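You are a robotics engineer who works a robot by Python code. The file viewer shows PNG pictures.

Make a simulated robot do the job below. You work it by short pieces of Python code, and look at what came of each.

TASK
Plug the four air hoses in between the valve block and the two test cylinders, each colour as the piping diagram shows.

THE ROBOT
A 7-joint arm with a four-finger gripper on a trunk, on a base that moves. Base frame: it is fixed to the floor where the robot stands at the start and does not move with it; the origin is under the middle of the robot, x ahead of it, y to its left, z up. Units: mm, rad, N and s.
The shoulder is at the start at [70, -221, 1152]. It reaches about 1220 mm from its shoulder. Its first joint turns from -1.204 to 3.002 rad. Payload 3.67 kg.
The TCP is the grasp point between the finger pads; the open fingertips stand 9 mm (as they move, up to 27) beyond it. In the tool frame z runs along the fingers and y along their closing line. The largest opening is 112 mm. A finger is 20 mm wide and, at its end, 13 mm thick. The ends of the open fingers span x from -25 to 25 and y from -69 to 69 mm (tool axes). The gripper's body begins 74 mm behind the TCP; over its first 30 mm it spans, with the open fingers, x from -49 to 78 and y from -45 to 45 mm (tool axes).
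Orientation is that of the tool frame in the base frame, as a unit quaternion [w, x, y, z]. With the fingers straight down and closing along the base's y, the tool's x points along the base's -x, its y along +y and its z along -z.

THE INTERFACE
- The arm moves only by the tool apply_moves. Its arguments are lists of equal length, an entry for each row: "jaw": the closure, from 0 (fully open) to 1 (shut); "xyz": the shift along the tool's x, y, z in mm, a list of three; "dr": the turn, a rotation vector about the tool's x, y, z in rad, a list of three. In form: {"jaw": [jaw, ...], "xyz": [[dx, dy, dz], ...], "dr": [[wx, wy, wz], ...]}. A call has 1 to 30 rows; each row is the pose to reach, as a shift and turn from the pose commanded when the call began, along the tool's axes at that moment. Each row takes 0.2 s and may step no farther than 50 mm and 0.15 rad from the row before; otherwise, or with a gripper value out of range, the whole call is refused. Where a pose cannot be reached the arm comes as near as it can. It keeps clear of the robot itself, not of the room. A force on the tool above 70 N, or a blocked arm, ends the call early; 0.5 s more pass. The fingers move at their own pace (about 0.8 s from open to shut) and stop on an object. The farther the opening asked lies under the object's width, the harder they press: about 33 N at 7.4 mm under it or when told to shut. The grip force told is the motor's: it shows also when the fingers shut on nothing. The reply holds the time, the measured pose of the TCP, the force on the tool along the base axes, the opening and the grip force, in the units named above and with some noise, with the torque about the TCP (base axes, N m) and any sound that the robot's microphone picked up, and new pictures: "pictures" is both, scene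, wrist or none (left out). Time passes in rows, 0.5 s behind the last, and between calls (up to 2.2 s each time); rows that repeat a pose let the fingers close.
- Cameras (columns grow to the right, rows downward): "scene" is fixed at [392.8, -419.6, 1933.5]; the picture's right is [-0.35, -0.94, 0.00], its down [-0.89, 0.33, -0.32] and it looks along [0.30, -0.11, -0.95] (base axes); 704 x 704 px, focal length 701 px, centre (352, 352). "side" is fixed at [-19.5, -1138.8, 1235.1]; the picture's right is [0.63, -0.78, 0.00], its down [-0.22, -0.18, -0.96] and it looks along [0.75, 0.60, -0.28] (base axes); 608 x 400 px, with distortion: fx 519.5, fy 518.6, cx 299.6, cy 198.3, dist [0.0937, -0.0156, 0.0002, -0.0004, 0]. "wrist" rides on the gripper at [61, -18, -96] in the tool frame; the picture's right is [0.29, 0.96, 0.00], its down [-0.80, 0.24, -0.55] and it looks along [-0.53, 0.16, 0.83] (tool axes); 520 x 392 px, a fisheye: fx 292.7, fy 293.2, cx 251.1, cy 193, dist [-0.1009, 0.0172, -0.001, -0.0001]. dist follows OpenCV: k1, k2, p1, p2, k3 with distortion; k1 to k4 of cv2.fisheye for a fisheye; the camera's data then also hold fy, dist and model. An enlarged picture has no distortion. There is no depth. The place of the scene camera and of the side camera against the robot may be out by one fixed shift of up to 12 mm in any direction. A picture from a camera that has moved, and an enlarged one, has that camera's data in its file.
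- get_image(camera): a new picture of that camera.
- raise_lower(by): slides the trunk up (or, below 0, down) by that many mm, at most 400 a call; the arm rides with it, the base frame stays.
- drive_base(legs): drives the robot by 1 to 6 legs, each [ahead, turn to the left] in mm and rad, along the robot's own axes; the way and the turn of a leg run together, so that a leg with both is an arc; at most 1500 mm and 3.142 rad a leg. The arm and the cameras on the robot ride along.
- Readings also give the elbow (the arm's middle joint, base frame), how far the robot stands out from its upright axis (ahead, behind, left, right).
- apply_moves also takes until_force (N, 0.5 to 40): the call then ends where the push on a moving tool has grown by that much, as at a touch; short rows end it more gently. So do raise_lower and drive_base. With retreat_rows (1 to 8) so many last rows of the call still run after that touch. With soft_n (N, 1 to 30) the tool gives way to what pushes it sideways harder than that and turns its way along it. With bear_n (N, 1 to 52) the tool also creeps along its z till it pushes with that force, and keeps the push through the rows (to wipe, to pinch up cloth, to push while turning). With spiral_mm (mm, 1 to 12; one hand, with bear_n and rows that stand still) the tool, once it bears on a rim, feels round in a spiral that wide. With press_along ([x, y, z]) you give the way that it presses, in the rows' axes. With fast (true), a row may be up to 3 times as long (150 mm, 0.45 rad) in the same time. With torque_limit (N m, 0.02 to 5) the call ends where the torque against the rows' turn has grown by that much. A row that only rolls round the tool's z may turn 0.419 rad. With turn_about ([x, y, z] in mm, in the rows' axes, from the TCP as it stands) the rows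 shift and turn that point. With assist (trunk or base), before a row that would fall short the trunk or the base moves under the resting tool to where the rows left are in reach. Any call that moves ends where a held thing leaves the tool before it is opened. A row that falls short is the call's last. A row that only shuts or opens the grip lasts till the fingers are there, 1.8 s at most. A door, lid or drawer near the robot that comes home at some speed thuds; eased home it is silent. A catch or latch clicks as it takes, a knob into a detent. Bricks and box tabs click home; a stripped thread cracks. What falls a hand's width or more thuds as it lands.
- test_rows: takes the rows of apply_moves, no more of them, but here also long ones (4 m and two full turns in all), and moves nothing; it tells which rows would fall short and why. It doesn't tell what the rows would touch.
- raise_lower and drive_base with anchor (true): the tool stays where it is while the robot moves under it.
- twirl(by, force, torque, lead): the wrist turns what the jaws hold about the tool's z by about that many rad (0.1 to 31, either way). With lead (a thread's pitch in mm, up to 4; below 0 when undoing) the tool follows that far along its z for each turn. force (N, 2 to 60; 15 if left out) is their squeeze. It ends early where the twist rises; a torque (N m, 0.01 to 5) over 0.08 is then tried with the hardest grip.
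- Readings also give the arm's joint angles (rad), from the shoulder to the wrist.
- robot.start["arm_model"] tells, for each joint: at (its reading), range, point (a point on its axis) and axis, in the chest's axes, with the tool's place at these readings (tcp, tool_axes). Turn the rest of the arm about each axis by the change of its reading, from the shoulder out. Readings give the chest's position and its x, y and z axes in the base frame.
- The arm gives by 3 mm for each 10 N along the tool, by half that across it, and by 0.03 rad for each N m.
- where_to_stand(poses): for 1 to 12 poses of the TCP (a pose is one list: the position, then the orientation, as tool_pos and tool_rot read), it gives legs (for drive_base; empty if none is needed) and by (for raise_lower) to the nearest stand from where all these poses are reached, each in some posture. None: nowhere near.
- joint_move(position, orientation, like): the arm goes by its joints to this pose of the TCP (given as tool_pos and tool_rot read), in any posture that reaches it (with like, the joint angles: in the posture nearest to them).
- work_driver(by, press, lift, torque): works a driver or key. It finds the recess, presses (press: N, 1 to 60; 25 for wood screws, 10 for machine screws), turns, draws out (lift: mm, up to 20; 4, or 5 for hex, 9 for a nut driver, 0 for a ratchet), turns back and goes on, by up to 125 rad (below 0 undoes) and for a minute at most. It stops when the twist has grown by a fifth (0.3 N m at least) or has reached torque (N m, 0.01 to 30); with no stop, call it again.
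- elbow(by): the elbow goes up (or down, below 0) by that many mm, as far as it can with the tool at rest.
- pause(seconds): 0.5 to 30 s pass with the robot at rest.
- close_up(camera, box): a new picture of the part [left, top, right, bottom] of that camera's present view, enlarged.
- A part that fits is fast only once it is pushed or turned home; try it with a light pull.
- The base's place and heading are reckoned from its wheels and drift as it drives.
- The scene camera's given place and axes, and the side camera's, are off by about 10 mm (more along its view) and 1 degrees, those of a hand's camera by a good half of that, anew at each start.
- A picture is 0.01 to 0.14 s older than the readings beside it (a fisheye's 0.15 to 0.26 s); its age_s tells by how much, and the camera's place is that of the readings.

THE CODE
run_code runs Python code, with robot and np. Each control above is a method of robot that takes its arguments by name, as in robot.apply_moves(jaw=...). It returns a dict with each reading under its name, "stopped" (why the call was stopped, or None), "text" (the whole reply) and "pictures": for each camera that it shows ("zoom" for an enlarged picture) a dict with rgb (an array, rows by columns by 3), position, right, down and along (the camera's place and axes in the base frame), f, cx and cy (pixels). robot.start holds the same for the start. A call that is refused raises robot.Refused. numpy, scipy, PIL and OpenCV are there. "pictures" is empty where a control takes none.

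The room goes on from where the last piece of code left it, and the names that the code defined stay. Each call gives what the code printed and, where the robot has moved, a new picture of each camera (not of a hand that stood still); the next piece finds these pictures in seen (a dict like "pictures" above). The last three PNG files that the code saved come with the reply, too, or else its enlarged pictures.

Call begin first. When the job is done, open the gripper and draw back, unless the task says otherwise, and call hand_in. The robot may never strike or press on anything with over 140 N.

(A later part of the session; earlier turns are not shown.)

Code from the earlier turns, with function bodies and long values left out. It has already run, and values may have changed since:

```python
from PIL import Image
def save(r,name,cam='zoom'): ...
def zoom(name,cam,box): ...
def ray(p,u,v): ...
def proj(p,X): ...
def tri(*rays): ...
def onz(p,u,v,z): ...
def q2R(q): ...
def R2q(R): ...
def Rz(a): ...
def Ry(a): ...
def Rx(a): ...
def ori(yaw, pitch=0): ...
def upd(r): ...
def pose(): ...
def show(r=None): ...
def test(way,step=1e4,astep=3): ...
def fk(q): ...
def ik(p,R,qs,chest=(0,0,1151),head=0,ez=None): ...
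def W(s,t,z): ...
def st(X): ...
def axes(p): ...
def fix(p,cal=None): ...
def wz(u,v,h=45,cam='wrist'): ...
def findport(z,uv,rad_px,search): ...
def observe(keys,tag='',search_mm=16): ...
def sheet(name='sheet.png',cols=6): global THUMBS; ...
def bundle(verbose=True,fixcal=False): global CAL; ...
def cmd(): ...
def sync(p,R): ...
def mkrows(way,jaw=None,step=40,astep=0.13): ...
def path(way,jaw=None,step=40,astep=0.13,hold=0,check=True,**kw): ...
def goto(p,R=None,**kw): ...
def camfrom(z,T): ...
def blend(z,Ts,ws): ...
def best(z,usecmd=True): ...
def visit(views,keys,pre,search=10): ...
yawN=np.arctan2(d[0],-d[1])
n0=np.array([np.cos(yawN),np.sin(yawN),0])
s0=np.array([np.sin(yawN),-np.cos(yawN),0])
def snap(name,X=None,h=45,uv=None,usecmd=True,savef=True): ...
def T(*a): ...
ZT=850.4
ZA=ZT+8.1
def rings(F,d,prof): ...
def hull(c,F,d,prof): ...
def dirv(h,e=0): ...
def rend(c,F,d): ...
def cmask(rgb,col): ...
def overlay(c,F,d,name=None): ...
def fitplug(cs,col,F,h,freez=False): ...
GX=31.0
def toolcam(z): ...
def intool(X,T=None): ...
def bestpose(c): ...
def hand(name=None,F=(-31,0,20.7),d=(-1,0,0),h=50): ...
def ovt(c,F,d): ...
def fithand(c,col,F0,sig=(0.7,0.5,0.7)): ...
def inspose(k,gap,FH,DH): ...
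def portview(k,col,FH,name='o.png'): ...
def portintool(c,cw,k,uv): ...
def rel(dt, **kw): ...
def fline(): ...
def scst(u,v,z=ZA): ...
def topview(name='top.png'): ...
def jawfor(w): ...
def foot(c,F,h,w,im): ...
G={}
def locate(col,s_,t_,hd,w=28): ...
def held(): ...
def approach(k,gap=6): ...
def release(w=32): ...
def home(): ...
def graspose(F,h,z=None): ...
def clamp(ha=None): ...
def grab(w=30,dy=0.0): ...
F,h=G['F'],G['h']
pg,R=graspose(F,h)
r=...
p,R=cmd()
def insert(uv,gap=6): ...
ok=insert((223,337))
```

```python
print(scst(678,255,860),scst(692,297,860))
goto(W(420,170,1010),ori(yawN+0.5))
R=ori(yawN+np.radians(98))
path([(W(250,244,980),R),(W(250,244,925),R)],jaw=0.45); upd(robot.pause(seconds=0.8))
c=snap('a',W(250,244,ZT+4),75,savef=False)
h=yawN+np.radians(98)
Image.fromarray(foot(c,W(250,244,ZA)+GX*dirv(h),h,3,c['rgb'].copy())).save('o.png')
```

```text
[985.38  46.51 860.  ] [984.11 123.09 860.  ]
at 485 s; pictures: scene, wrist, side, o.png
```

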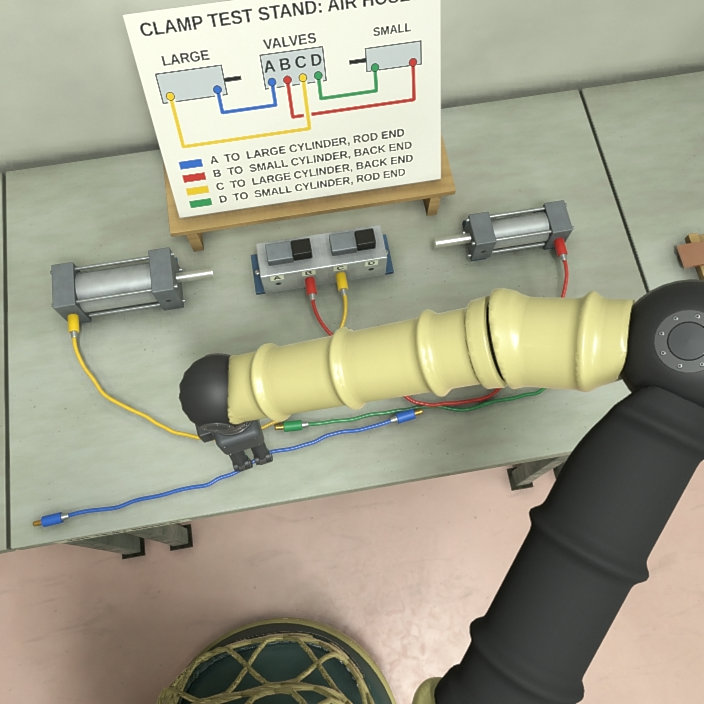

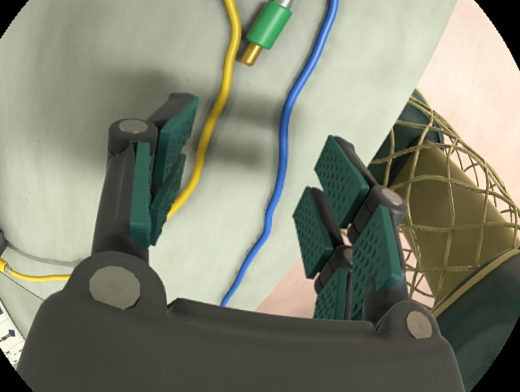

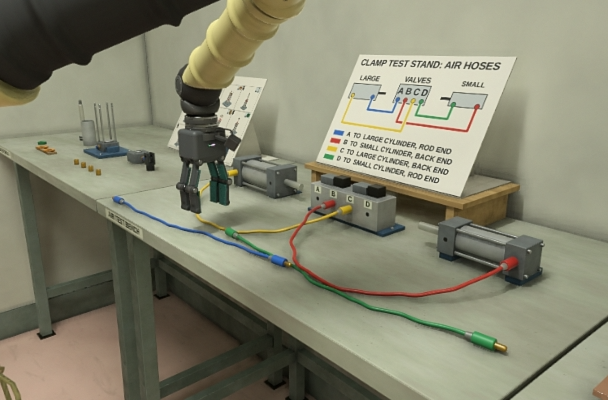

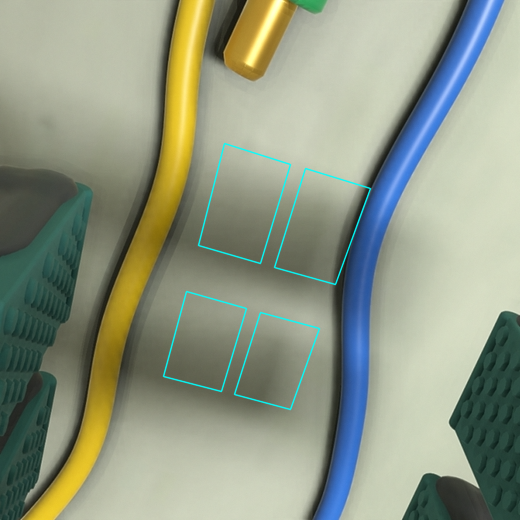

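```python
R=ori(yawN+np.radians(98))
goto(W(247,242,900),R,jaw=jawfor(3),step=10,hold=4)
r=goto(W(247,242,879.3),R,step=4,until_force=4); show()
if not r['stopped']:
    r=goto(W(250,264,879.3),R,step=4,until_force=5); show()
if not r['stopped']:
    r=goto(W(370,263,879.3),R,step=6,until_force=5); show()
if not r['stopped']:
    r=goto(W(485,262,879.3),ori(yawN+np.radians(90)),step=6,until_force=5); show()
goto(cmd()[0]+4*n0,step=4)
goto(cmd()[0]+[0,0,70],step=10)
goto(W(760,180,1030),ori(yawN-0.5),jaw=0.7); topview()
```

```text
t 489.1 pos [650.5, -361.7, 878.7] yaw 1.520 z [-0.003, 0.0, -1.0] F [-0.9, -0.7, -0.3] T [-0.01, -0.03, 0.01] w 3.8 ff 0.1 stop None
t 490.7 pos [630.1, -360.1, 879.8] yaw 1.520 z [-0.003, 0.0, -1.0] F [-0.3, -0.3, 0.8] T [-0.01, 0.01, 0.0] w 3.4 ff 0.1 stop None
t 495.9 pos [607.3, -479.8, 879.7] yaw 1.520 z [-0.003, 0.003, -1.0] F [0.7, -0.2, 0.6] T [0.05, 0.0, -0.01] w 3.4 ff 0.0 stop None
t 500.9 pos [586.3, -592.4, 878.6] yaw 1.378 z [-0.001, 0.004, -1.0] F [-0.8, 0.0, 0.5] T [0.0, 0.04, -0.02] w 3.4 ff 0.0 stop None
at 508 s; pictures: scene, wrist, side, top.png
```

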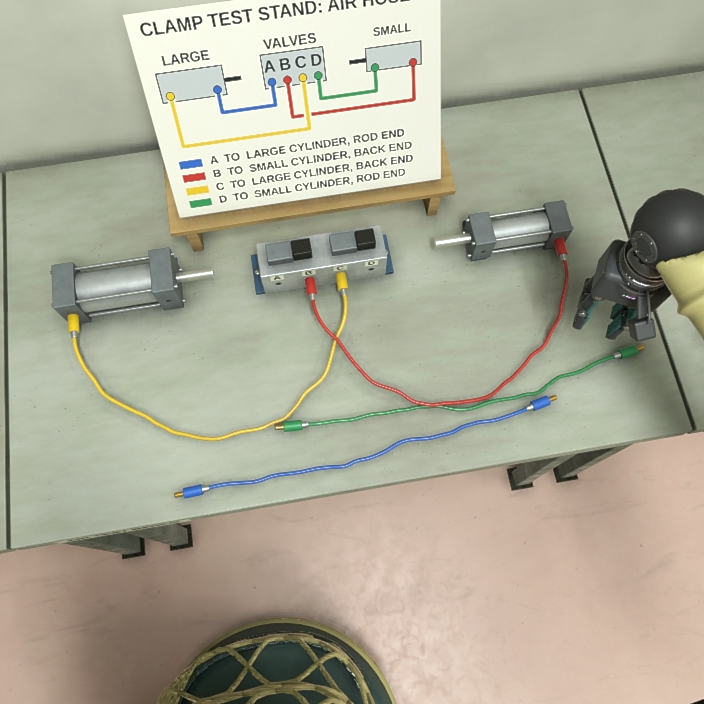

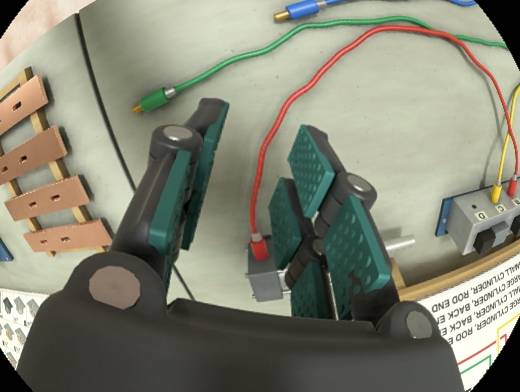

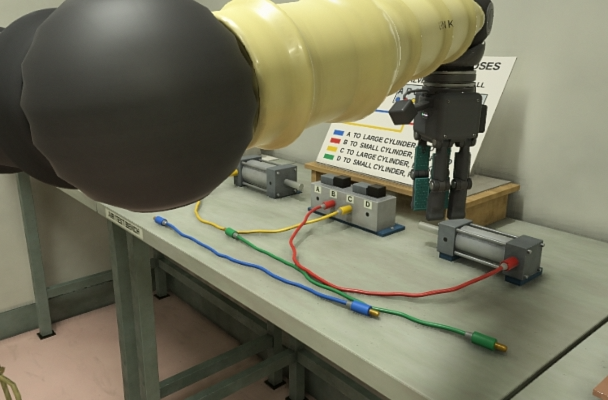

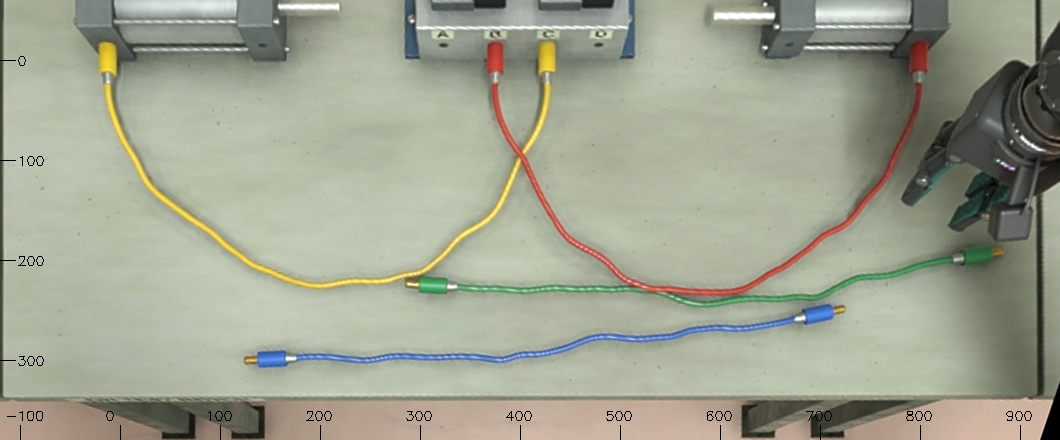

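```python
goto(W(450,170,1010),ori(yawN+0.5)); sync(W(380,200,1000),ori(yawN+1.2))
locate('green',313,225,88,24)
```

```text
[298.36 223.77 858.5 ] 86.36690235520861
[298.46 223.95 858.5 ] 86.72869599568155
[2.201, 0.853, 0.801, 2.279, -1.421, -1.119, -0.255] [409.9, -806.2, 1349.5]
at 518 s; pictures: scene, wrist, side, o.png
```

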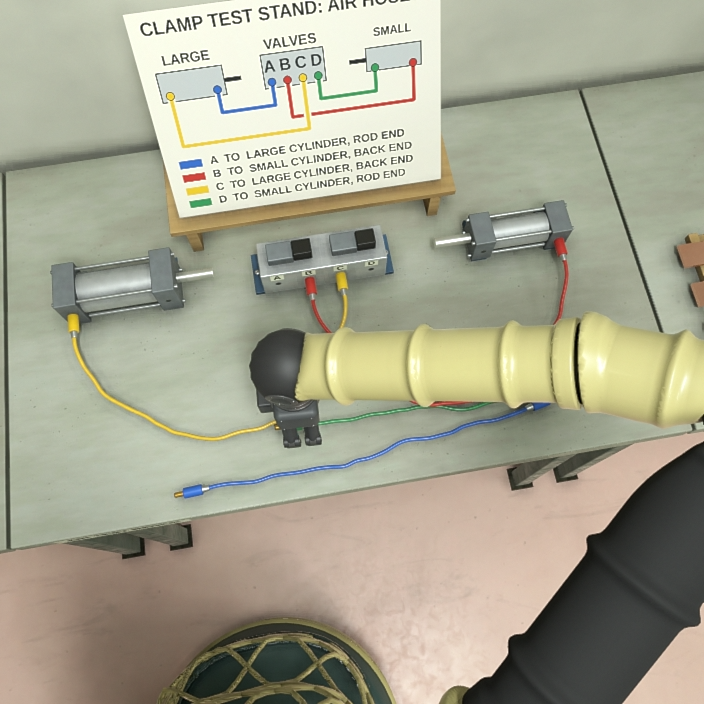

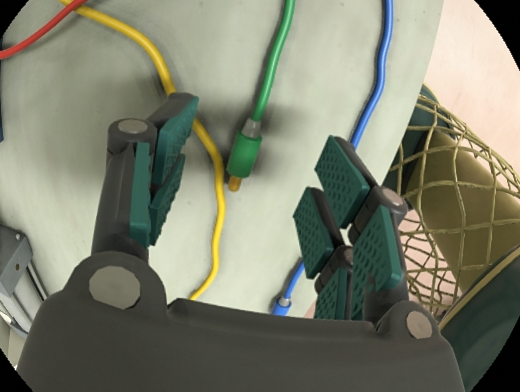

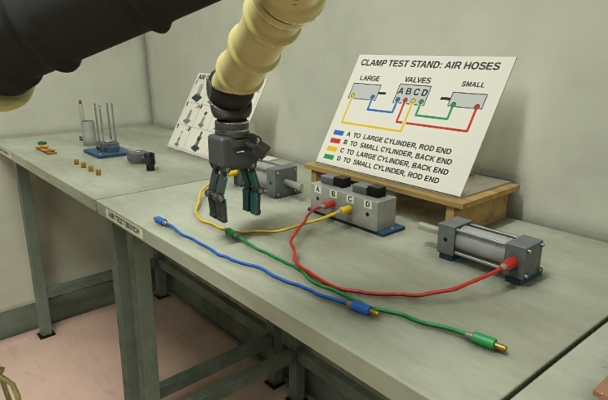

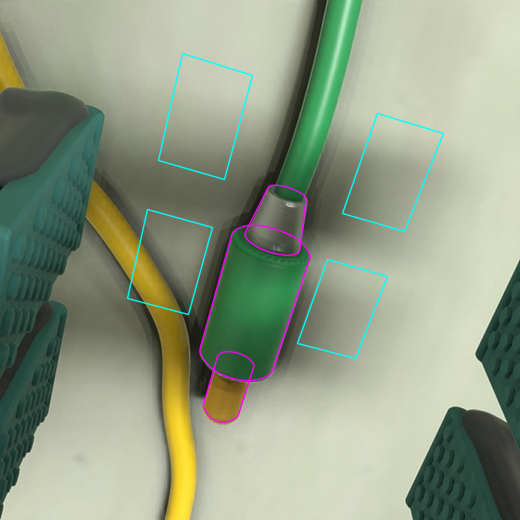

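```python
F,h=G['F'],G['h']; pg,R=graspose(F,h); pg[2]=879.2
ps=pg-21*dirv(h)
goto(ps+[0,0,21],R,jaw=jawfor(26),step=10,hold=3)
r=goto(ps,R,step=4,until_force=4); show()
if not r['stopped']:
    r=goto(pg,R,step=3,until_force=4); upd(robot.pause(seconds=0.6)); show()
    w2=robot.close_up(camera='wrist',box=[120,60,380,320])['pictures']['zoom']['rgb']
    ha=hand(); Ff,Df=fithand(ha,'green',(-31.0,-0.2,20.5),sig=(2.5,3,2.5)); print(Ff,Df)
    Image.fromarray(np.hstack([w2,ovt(ha,Ff,Df)])).save('o.png')
```

```text
t 520.7 pos [647.4, -467.3, 878.8] yaw 1.320 z [0.0, 0.0, -1.0] F [-0.5, 0.5, -0.5] T [-0.01, 0.0, -0.02] w 25.6 ff 0.1 stop None
t 523.3 pos [652.9, -446.3, 879.4] yaw 1.320 z [0.0, 0.0, -1.0] F [-0.5, 0.2, 0.7] T [0.02, 0.0, -0.02] w 25.6 ff 0.1 stop None
[-31.21   1.32  21.02] [-1.   -0.   -0.01]
at 523 s; pictures: scene, wrist, side, o.png
```

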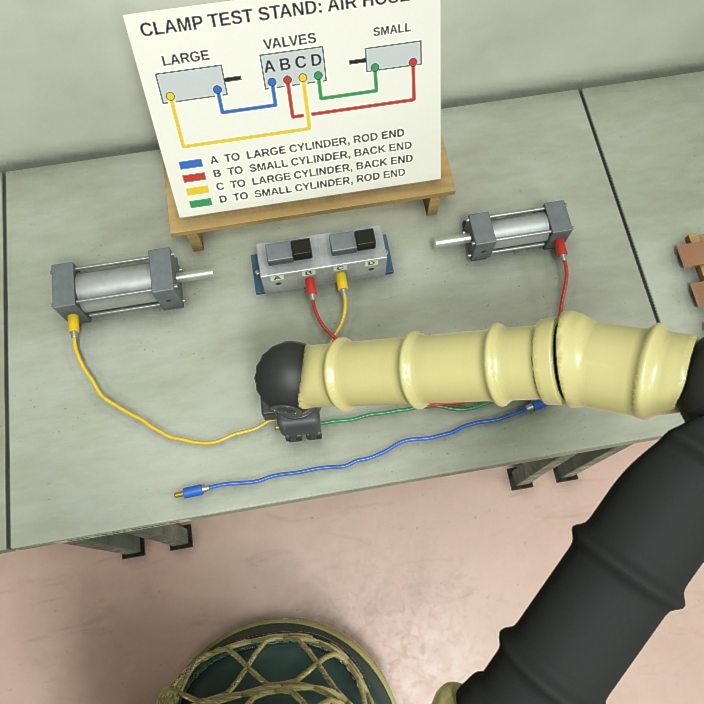

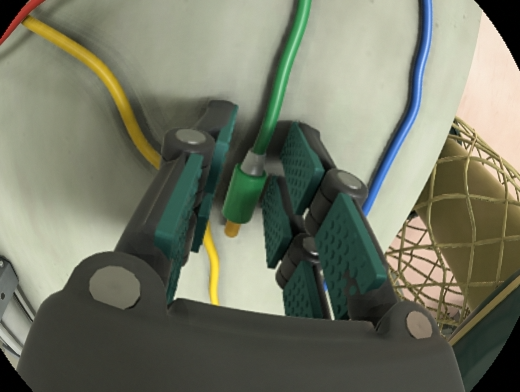

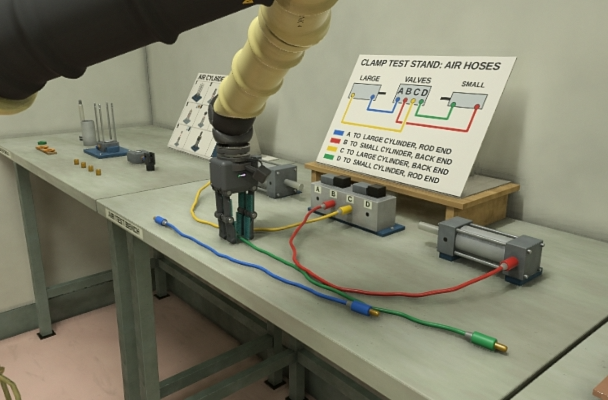

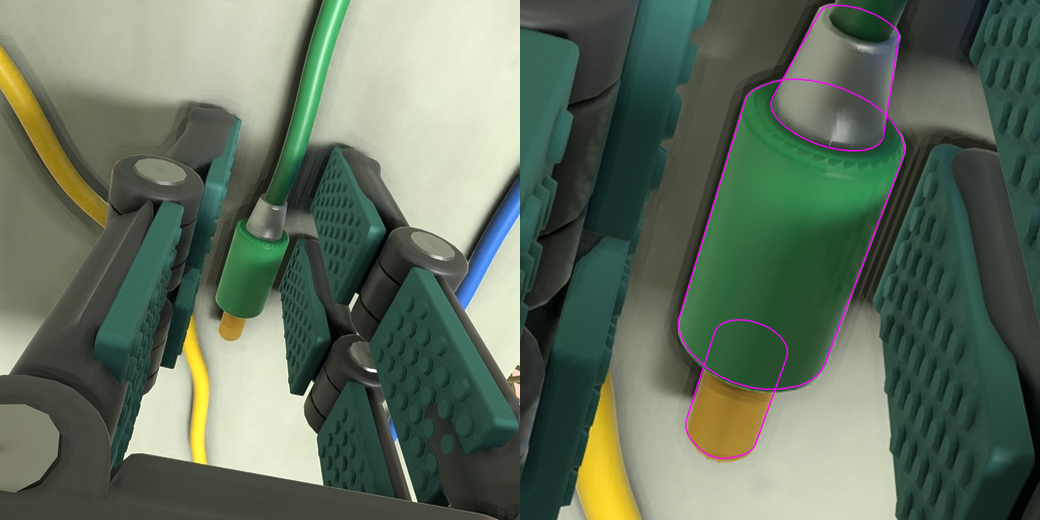

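```python
p,R=cmd(); goto(p+R@[0,0.6,0.2],R)
clamp()
p,R=cmd()
goto(np.r_[p[:2],905],R,step=5); held()
goto(p+[0,0,90]+15*s0,R,step=8); held(); show()
zoom('zs','side',[220,200,440,330]);
```

```text
before closing [-30.93   1.24  20.64] [-1.   -0.   -0.01]
t 525.5 pos [652.1, -446.0, 879.4] yaw 1.320 z [0.002, 0.001, -1.0] F [-0.1, -0.1, -0.7] T [0.02, 0.03, -0.01] w 16.1 ff 32.6 stop None
in hand [-30.37  -0.15  20.79] [-1.   -0.01  0.  ] 16.1
t 530.0 pos [646.8, -460.0, 974.3] yaw 1.320 z [0.002, 0.001, -1.0] F [0.1, -0.3, 0.0] T [0.02, -0.01, 0.02] w 16.1 ff 32.7 stop None
at 530 s; pictures: scene, wrist, side, o.png, zs.png
```

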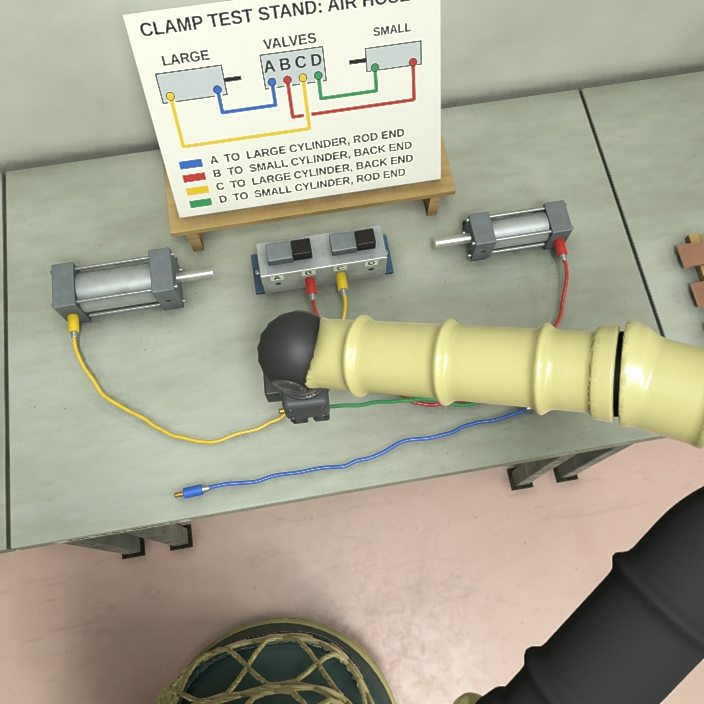

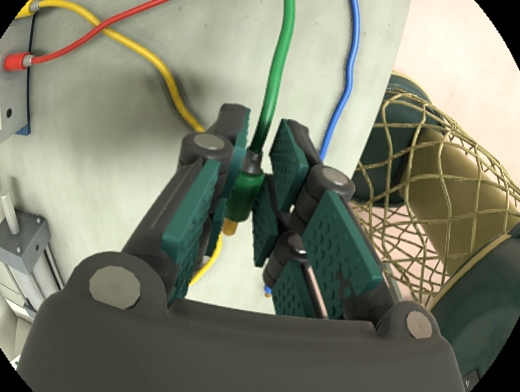

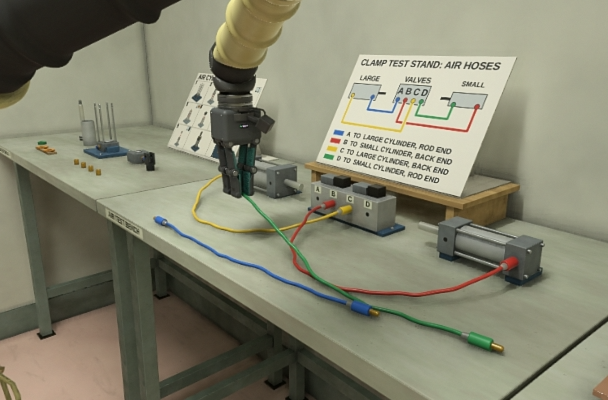

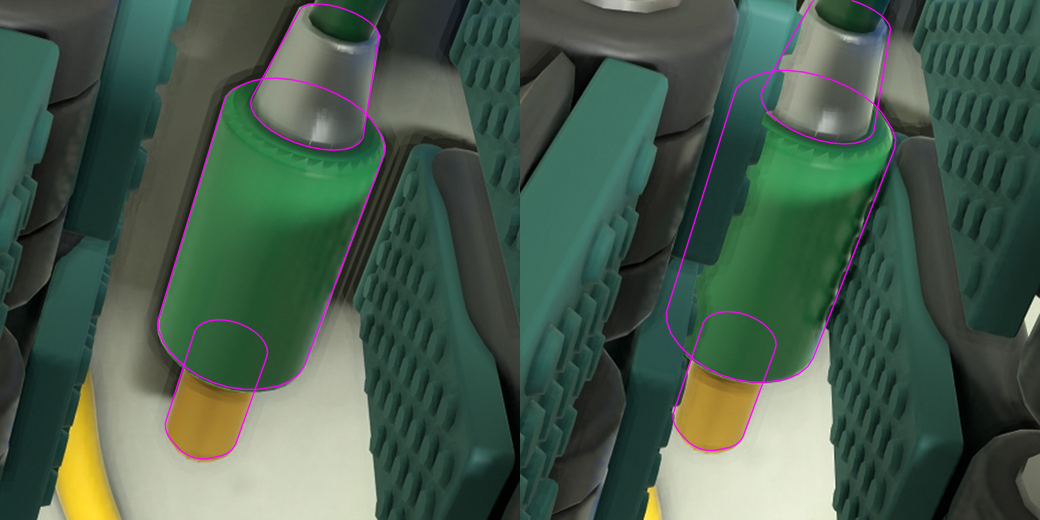

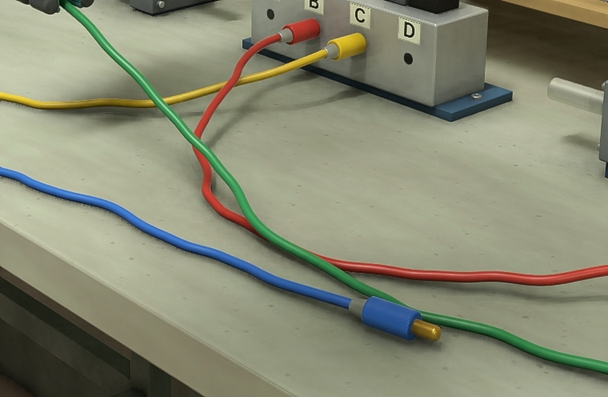

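```python
path([(W(400,150,990),ori(yawN+0.8)),(W(460,100,980),ori(yawN+0.1)),(W(475,85,945),ori(yawN))],step=12,astep=0.09); show(); held()
goto(W(475,68,915),ori(yawN),step=8); held()
approach('D')
```

```text
t 534.6 pos [761.6, -616.5, 944.2] yaw -0.192 z [0.002, -0.0, -1.0] F [-0.2, 0.4, 0.0] T [-0.01, 0.01, 0.0] w 16.1 ff 32.3 stop None
in hand [-30.27  -0.14  20.52] [-1.   -0.02 -0.  ]
t 538.8 pos [795.9, -622.9, 910.5] yaw -0.190 z [0.002, 0.002, -1.0] F [0.3, 0.9, 0.2] T [0.01, 0.02, -0.04] w 16.1 ff 32.2 stop None
pred centre [221.6  336.48]
at 539 s; pictures: scene, wrist, side, o.png
```

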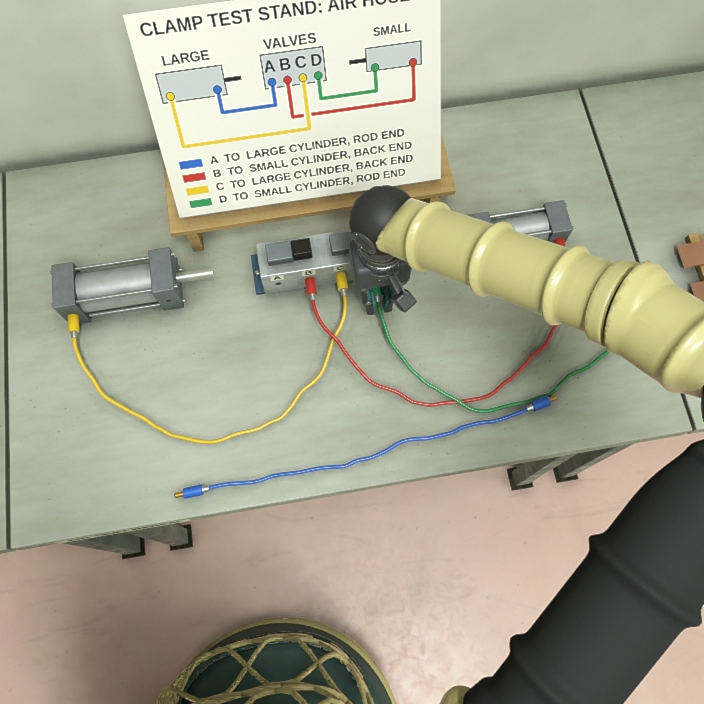

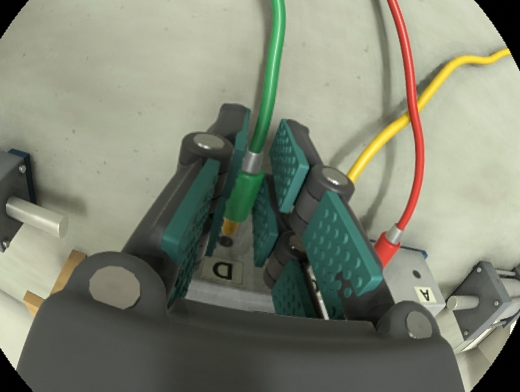

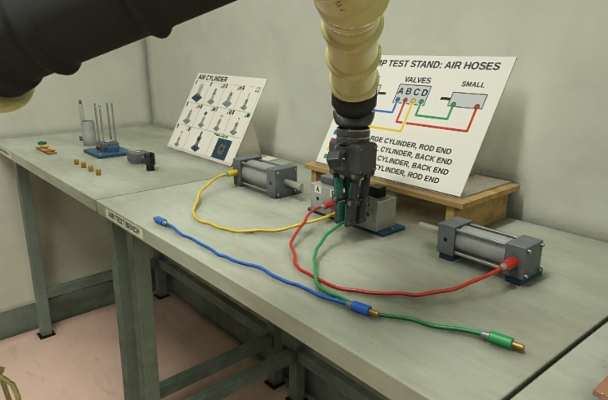

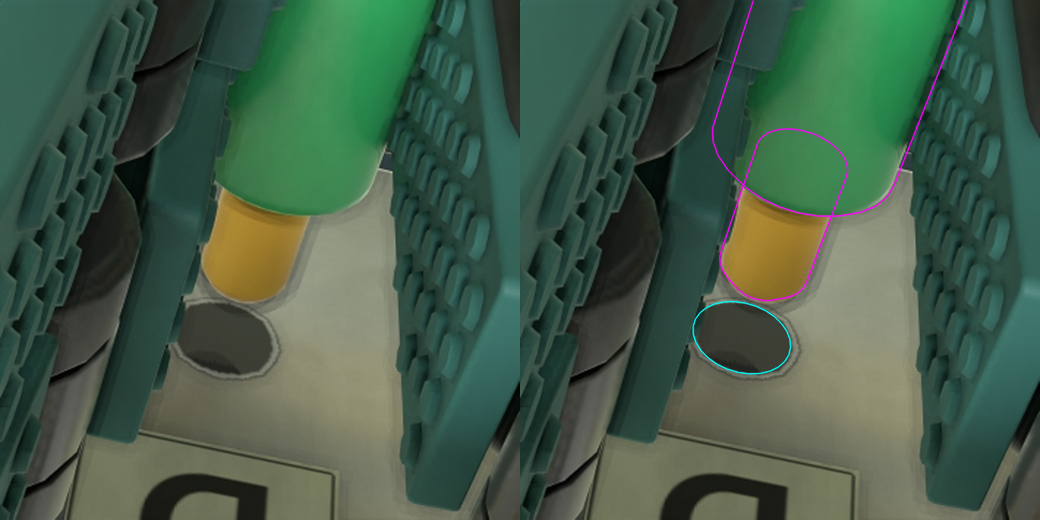

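```python
ok=insert((225,339))
if ok:
    release(30); goto(W(700,130,1050),ori(yawN-0.5)); topview()
```

```text
seen [-50.69  -0.04  19.63] pred [-50.69  -0.37  19.86] tip [-44.27  -0.11  20.51]
corr [ 0.    0.03 -0.31]
st [473.75  45.3  912.  ] cmd t 44.7 F(push,s,z) 0.1 1.0 -0.8 w 16.1 
st [475.07  43.72 910.8 ] cmd t 43.5 F(push,s,z) 0.5 -0.2 -0.4 w 16.1 
st [474.24  42.05 911.8 ] cmd t 42.3 F(push,s,z) 0.7 -0.6 -1.9 w 16.1 
st [473.5   41.38 912.4 ] cmd t 41.1 F(push,s,z) 2.3 0.3 0.6 w 16.1 
st [473.51  40.87 912.6 ] cmd t 39.9 F(push,s,z) 3.2 -0.2 -1.0 w 16.1 
st [474.35  40.5  910.6 ] cmd t 38.7 F(push,s,z) 4.4 0.3 -1.1 w 16.1 
st [473.88  38.05 912.3 ] cmd t 37.5 F(push,s,z) 2.8 0.0 0.3 w 16.1 
st [473.82  37.75 912.3 ] cmd t 36.3 F(push,s,z) 4.1 0.7 1.0 w 16.1 
st [473.92  37.22 911.3 ] cmd t 35.1 F(push,s,z) 5.5 -1.0 1.4 w 16.1 
st [475.15  35.15 911.8 ] cmd t 33.9 F(push,s,z) 7.7 -0.0 1.1 w 16.1 
st [475.09  34.86 911.8 ] cmd t 32.7 F(push,s,z) 9.4 0.7 1.3 w 16.1 
st [474.47  34.78 911.4 ] cmd t 31.5 F(push,s,z) 11.5 1.0 2.0 w 16.1 
st [474.49  34.37 911.4 ] cmd t 30.3 F(push,s,z) 12.9 0.5 1.6 w 16.1 
st [475.31  32.27 911.6 ] cmd t 29.1 F(push,s,z) 9.6 0.6 0.8 w 16.1 
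>> heard: snap
st [473.87  32.75 912.5 ] cmd t 27.9 F(push,s,z) 10.1 0.9 1.6 w 16.1 snap
st [474.72  29.74 911.1 ] cmd t 26.7 F(push,s,z) 11.4 0.6 1.5 w 16.1 
st [474.7   29.64 911.2 ] cmd t 25.5 F(push,s,z) 17.2 0.4 1.7 w 16.1 
snap: snap depth 14.6
st [474.64  29.86 910.8 ] cmd t 31.2 F(push,s,z) -1.8 1.6 0.4 w 16.1 
st [474.66  29.95 910.7 ] cmd t 32.1 F(push,s,z) -4.9 0.4 0.0 w 16.1 
st [474.77  30.03 910.6 ] cmd t 33.0 F(push,s,z) -7.7 0.8 0.5 w 16.1 
moved under pull 0.4
st [474.75  29.93 910.8 ] cmd t 31.2 F(push,s,z) -2.5 -0.6 -0.8 w 16.1 
st [475.83  30.75 911.1 ] cmd t 31.2 F(push,s,z) -0.2 0.0 -0.1 w 29.4
at 563 s; pictures: scene, wrist, side, o1.png, top.png
```

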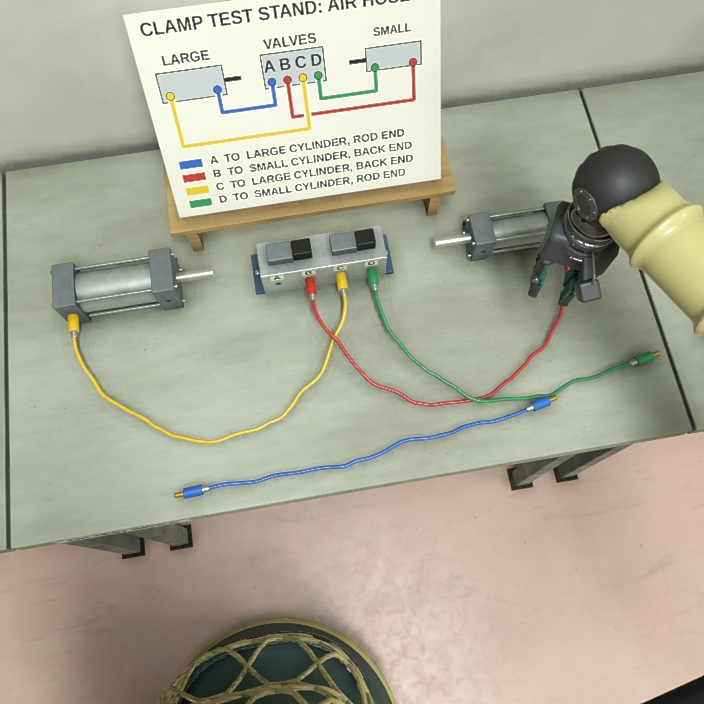

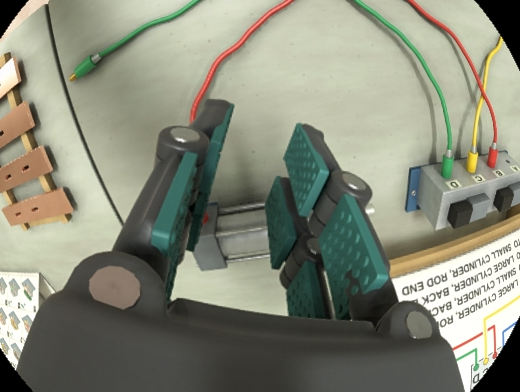

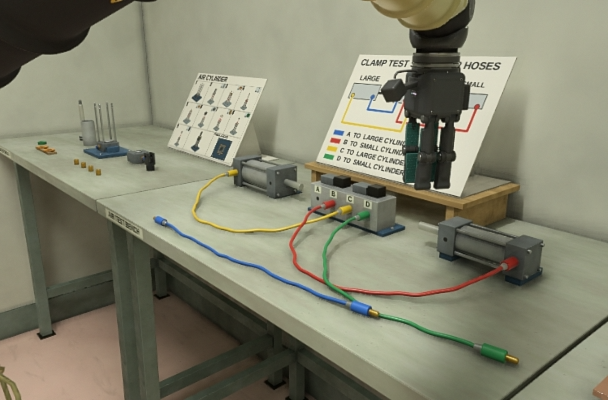

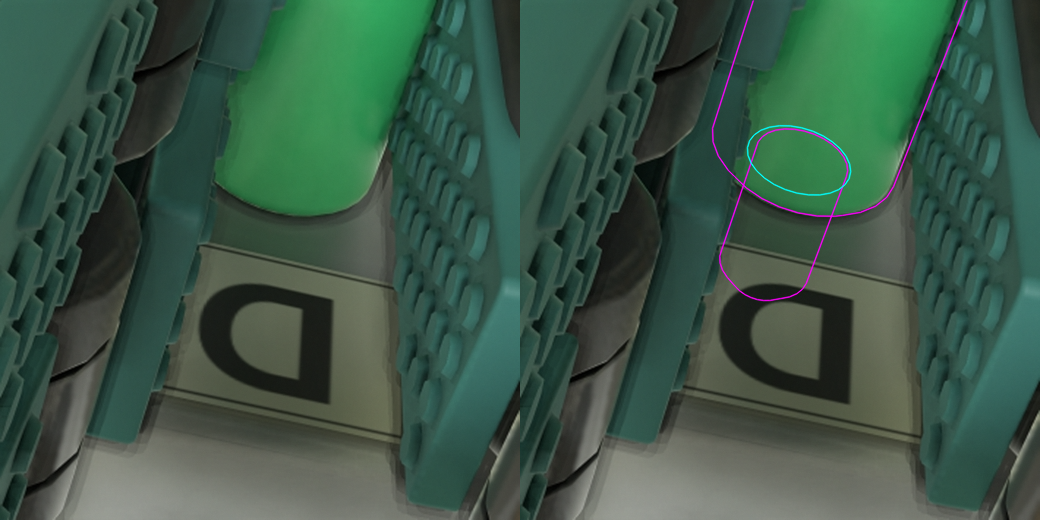

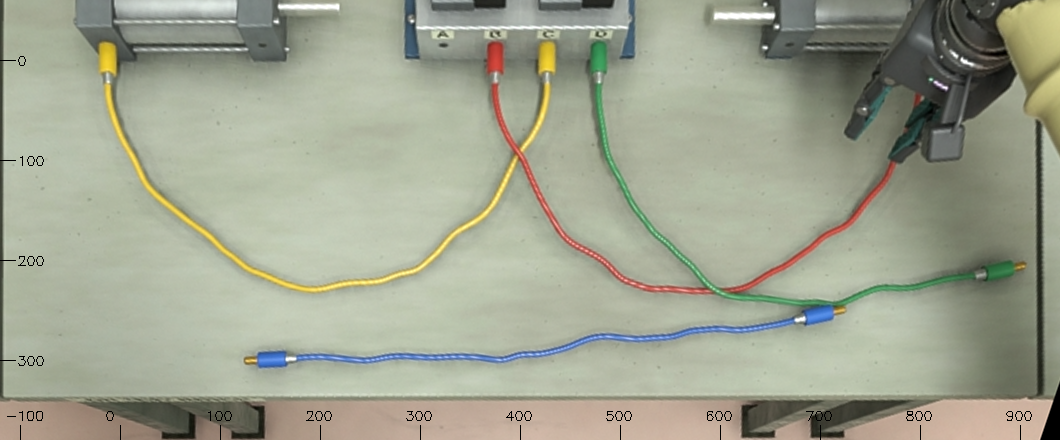

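```python
goto(W(780,170,1000),ori(yawN-1.0))
locate('green',880,210,-78,30)
grab(30)
p,R=cmd()
goto(np.r_[p[:2],905],R,step=5); held()
goto(p+[0,0,70]-20*s0,R,step=8); held()
path([(W(760,140,975),ori(yawN-0.7)),(W(680,100,965),ori(yawN-0.1)),(W(660,85,940),ori(yawN))],step=12,astep=0.09); show(); held()
goto(W(660,68,915),ori(yawN),step=8); held()
approach('SR')
```

```text
[887.87 208.73 858.5 ] -77.90040823800372
[888.45 208.19 858.5 ] -78.30157870958944
[2.571, 1.688, 0.648, 1.77, -1.663, -1.662, 1.511] [85.1, -897.7, 1114.7]
t 575.5 pos [561.1, -968.3, 879.0] yaw -1.557 z [0.003, 0.003, -1.0] F [0.0, -0.1, -0.3] T [-0.01, -0.01, 0.01] w 30.0 ff 0.1 stop None
before closing [-31.35  -0.24  21.18] [-1.   -0.01 -0.02]
t 577.6 pos [561.6, -968.5, 879.3] yaw -1.557 z [0.003, 0.003, -1.0] F [-0.4, -1.3, -0.2] T [0.04, 0.0, -0.01] w 16.4 ff 32.8 stop None
in hand [-30.47  -0.    20.37] [-1.   -0.04 -0.01] 16.4
t 588.1 pos [727.4, -798.8, 939.8] yaw -0.190 z [0.002, 0.004, -1.0] F [-0.8, 0.0, 0.0] T [-0.01, -0.02, 0.0] w 16.4 ff 33.0 stop None
in hand [-30.7   -0.34  20.58] [-1.   -0.01 -0.01]
t 591.9 pos [760.9, -803.4, 912.1] yaw -0.192 z [-0.0, -0.002, -1.0] F [-0.2, 0.1, -0.4] T [0.02, -0.06, -0.02] w 16.4 ff 32.4 stop None
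pred centre [215.36 328.28]
at 592 s; pictures: scene, wrist, side, o.png
```

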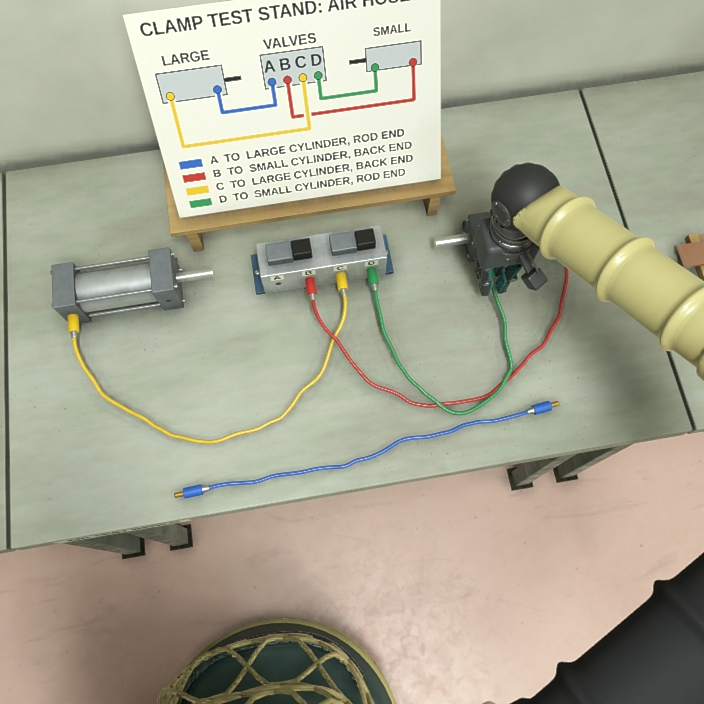

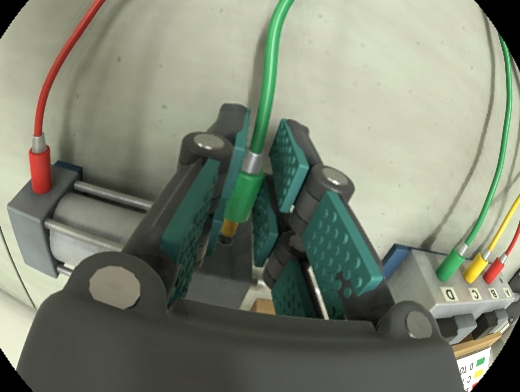

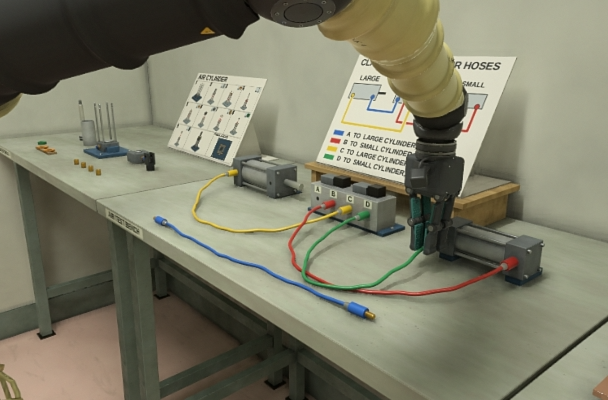

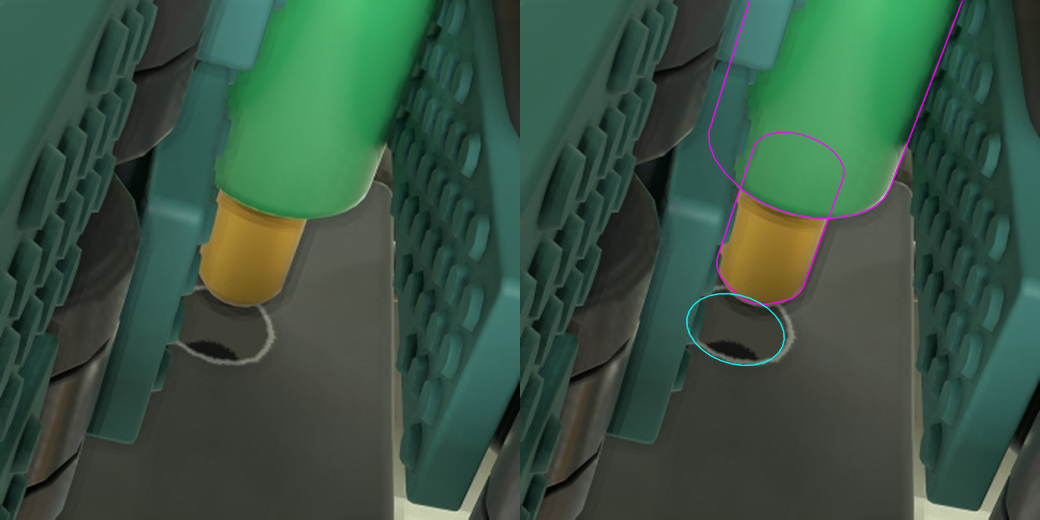

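```python
ok=insert((220,325))
if ok:
    release(32); goto(W(760,180,1030),ori(yawN-0.5)); topview()
```

```text
seen [-50.52  -0.65  21.1 ] pred [-50.52  -1.04  20.55] tip [-44.7   -0.16  20.4 ]
corr [ 0.   -0.2   0.17]
st [659.93  44.28 910.7 ] cmd t 45.2 F(push,s,z) -0.1 0.2 -0.1 w 16.4 
st [659.35  43.88 911.2 ] cmd t 44.0 F(push,s,z) -0.2 0.1 -0.0 w 16.4 
st [659.22  42.18 911.2 ] cmd t 42.8 F(push,s,z) 0.2 -0.8 0.4 w 16.4 
st [660.32  41.56 911.7 ] cmd t 41.6 F(push,s,z) 1.9 -1.8 1.3 w 16.4 
st [659.11  41.08 910.4 ] cmd t 40.4 F(push,s,z) 2.9 -1.2 1.3 w 16.4 
st [659.65  40.16 910.9 ] cmd t 39.2 F(push,s,z) 4.8 -0.3 1.7 w 16.4 
st [659.37  37.67 910.6 ] cmd t 38.0 F(push,s,z) 3.0 -0.6 -0.2 w 16.4 
st [659.37  37.16 910.7 ] cmd t 36.8 F(push,s,z) 3.2 -0.4 -0.2 w 16.4 
st [659.45  37.55 910.7 ] cmd t 35.6 F(push,s,z) 4.5 -1.5 -0.8 w 16.4 
st [659.69  36.69 911.1 ] cmd t 34.4 F(push,s,z) 6.0 -1.1 0.2 w 16.4 
st [659.71  36.28 911.2 ] cmd t 33.2 F(push,s,z) 7.0 -1.3 -0.5 w 16.4 
st [659.57  34.47 911.4 ] cmd t 32.0 F(push,s,z) 10.7 -0.1 -0.2 w 16.4 
st [659.67  34.45 911.4 ] cmd t 30.8 F(push,s,z) 11.5 -0.4 -0.1 w 16.4 
st [659.57  33.45 912.1 ] cmd t 29.6 F(push,s,z) 9.7 0.2 0.1 w 16.4 
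>> heard: snap
st [658.98  31.94 910.5 ] cmd t 28.4 F(push,s,z) 9.7 -1.0 -0.7 w 16.4 snap
st [659.5   30.41 911.5 ] cmd t 27.2 F(push,s,z) 12.9 -1.1 1.4 w 16.4 
st [659.59  30.39 911.6 ] cmd t 26.0 F(push,s,z) 15.3 -2.0 -0.6 w 16.4 
snap: snap depth 14.3
st [659.44  30.63 911.3 ] cmd t 31.1 F(push,s,z) -0.9 0.7 -1.3 w 16.4 
st [659.34  30.65 911.2 ] cmd t 32.0 F(push,s,z) -5.1 1.5 -0.6 w 16.4 
st [659.28  30.86 911.  ] cmd t 32.9 F(push,s,z) -7.0 1.9 0.7 w 16.4 
moved under pull 0.5
st [659.55  30.71 911.2 ] cmd t 31.1 F(push,s,z) -2.8 -1.1 -0.7 w 16.4 
st [659.49  31.43 910.8 ] cmd t 31.1 F(push,s,z) -0.6 -0.3 0.0 w 31.8
at 615 s; pictures: scene, wrist, side, o1.png, top.png
```

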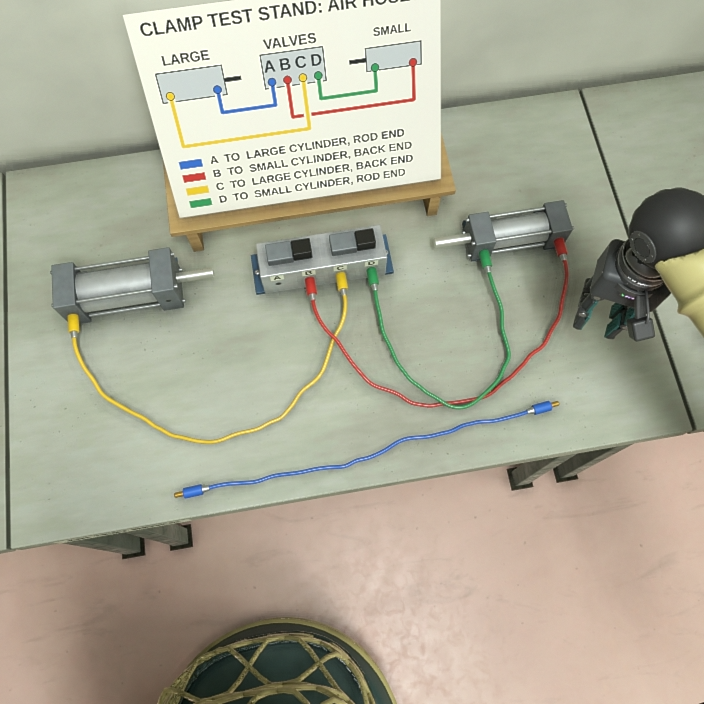

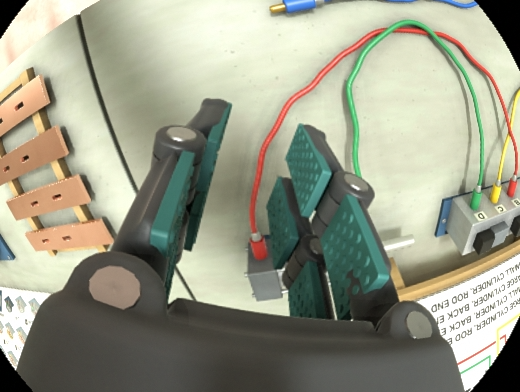

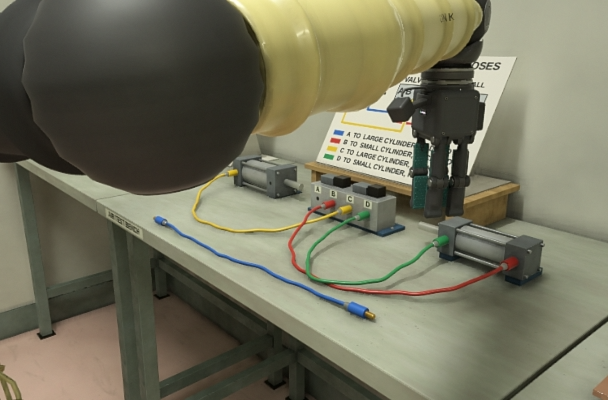

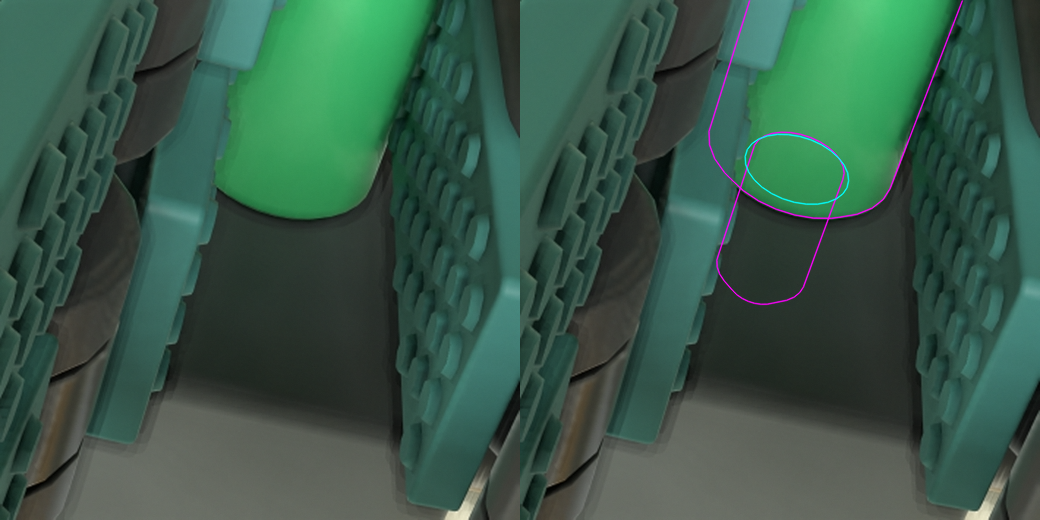

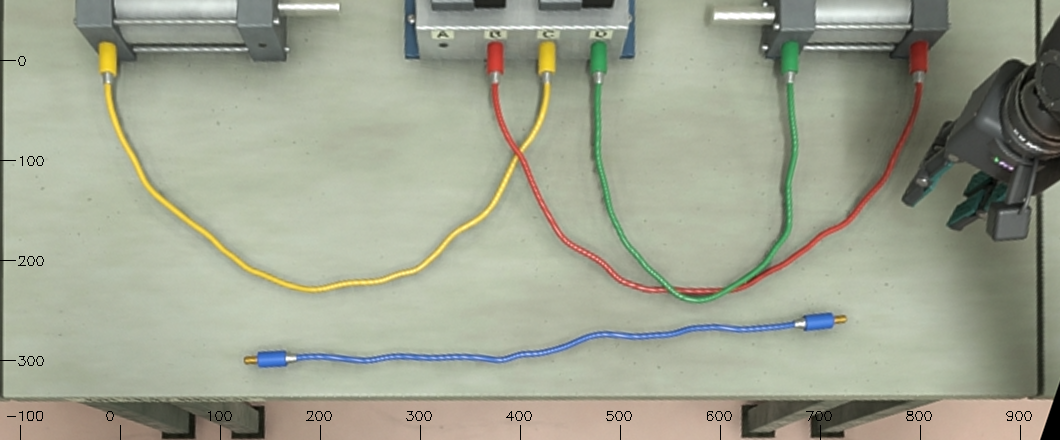

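```python
goto(W(420,200,1010),ori(yawN+0.5))
goto(W(220,260,990),ori(yawN+1.3))
locate('blue',152,298,92,30)
grab(30)
p,R=cmd()
goto(np.r_[p[:2],895],R,step=5); held()
goto(W(-5,296,900),R,step=12); held()
goto(W(5,280,960),R,step=10); held()
path([(W(80,170,980),ori(yawN+0.8)),(W(140,100,970),ori(yawN+0.1)),(W(150,85,940),ori(yawN))],step=12,astep=0.09); show(); held()
goto(W(150,68,915),ori(yawN),step=8); held()
approach('LR')
```

```text
[138.76 298.39 858.5 ] 92.40399304761229
[138.98 297.75 858.5 ] 92.17459034532331
[2.115, 0.522, 0.963, 2.346, -1.421, -1.035, 0.045] [533.3, -685.2, 1389.4]
t 629.0 pos [611.7, -276.2, 879.2] yaw 1.424 z [-0.003, 0.0, -1.0] F [0.0, -0.5, 0.0] T [-0.02, 0.03, 0.01] w 29.6 ff 0.0 stop None
before closing [-31.34   0.74  20.99] [-1.   -0.   -0.01]
t 630.9 pos [611.8, -276.5, 879.1] yaw 1.424 z [-0.001, 0.002, -1.0] F [0.9, 1.0, 0.6] T [0.01, -0.01, 0.04] w 15.8 ff 32.6 stop None
in hand [-31.22  -0.51  20.67] [-1.   -0.01 -0.  ] 15.8
t 643.3 pos [824.6, -297.5, 938.0] yaw -0.192 z [0.0, 0.002, -1.0] F [-0.3, 0.3, -0.3] T [0.03, 0.01, -0.01] w 15.8 ff 32.6 stop None
in hand [-31.32  -0.43  20.77] [-1.   -0.   -0.01]
t 648.3 pos [858.0, -303.2, 911.1] yaw -0.192 z [0.0, 0.002, -1.0] F [-0.8, 1.0, -0.1] T [-0.01, -0.02, 0.0] w 15.8 ff 32.2 stop None
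pred centre [220.91 336.31]
at 648 s; pictures: scene, wrist, side, o.png
```

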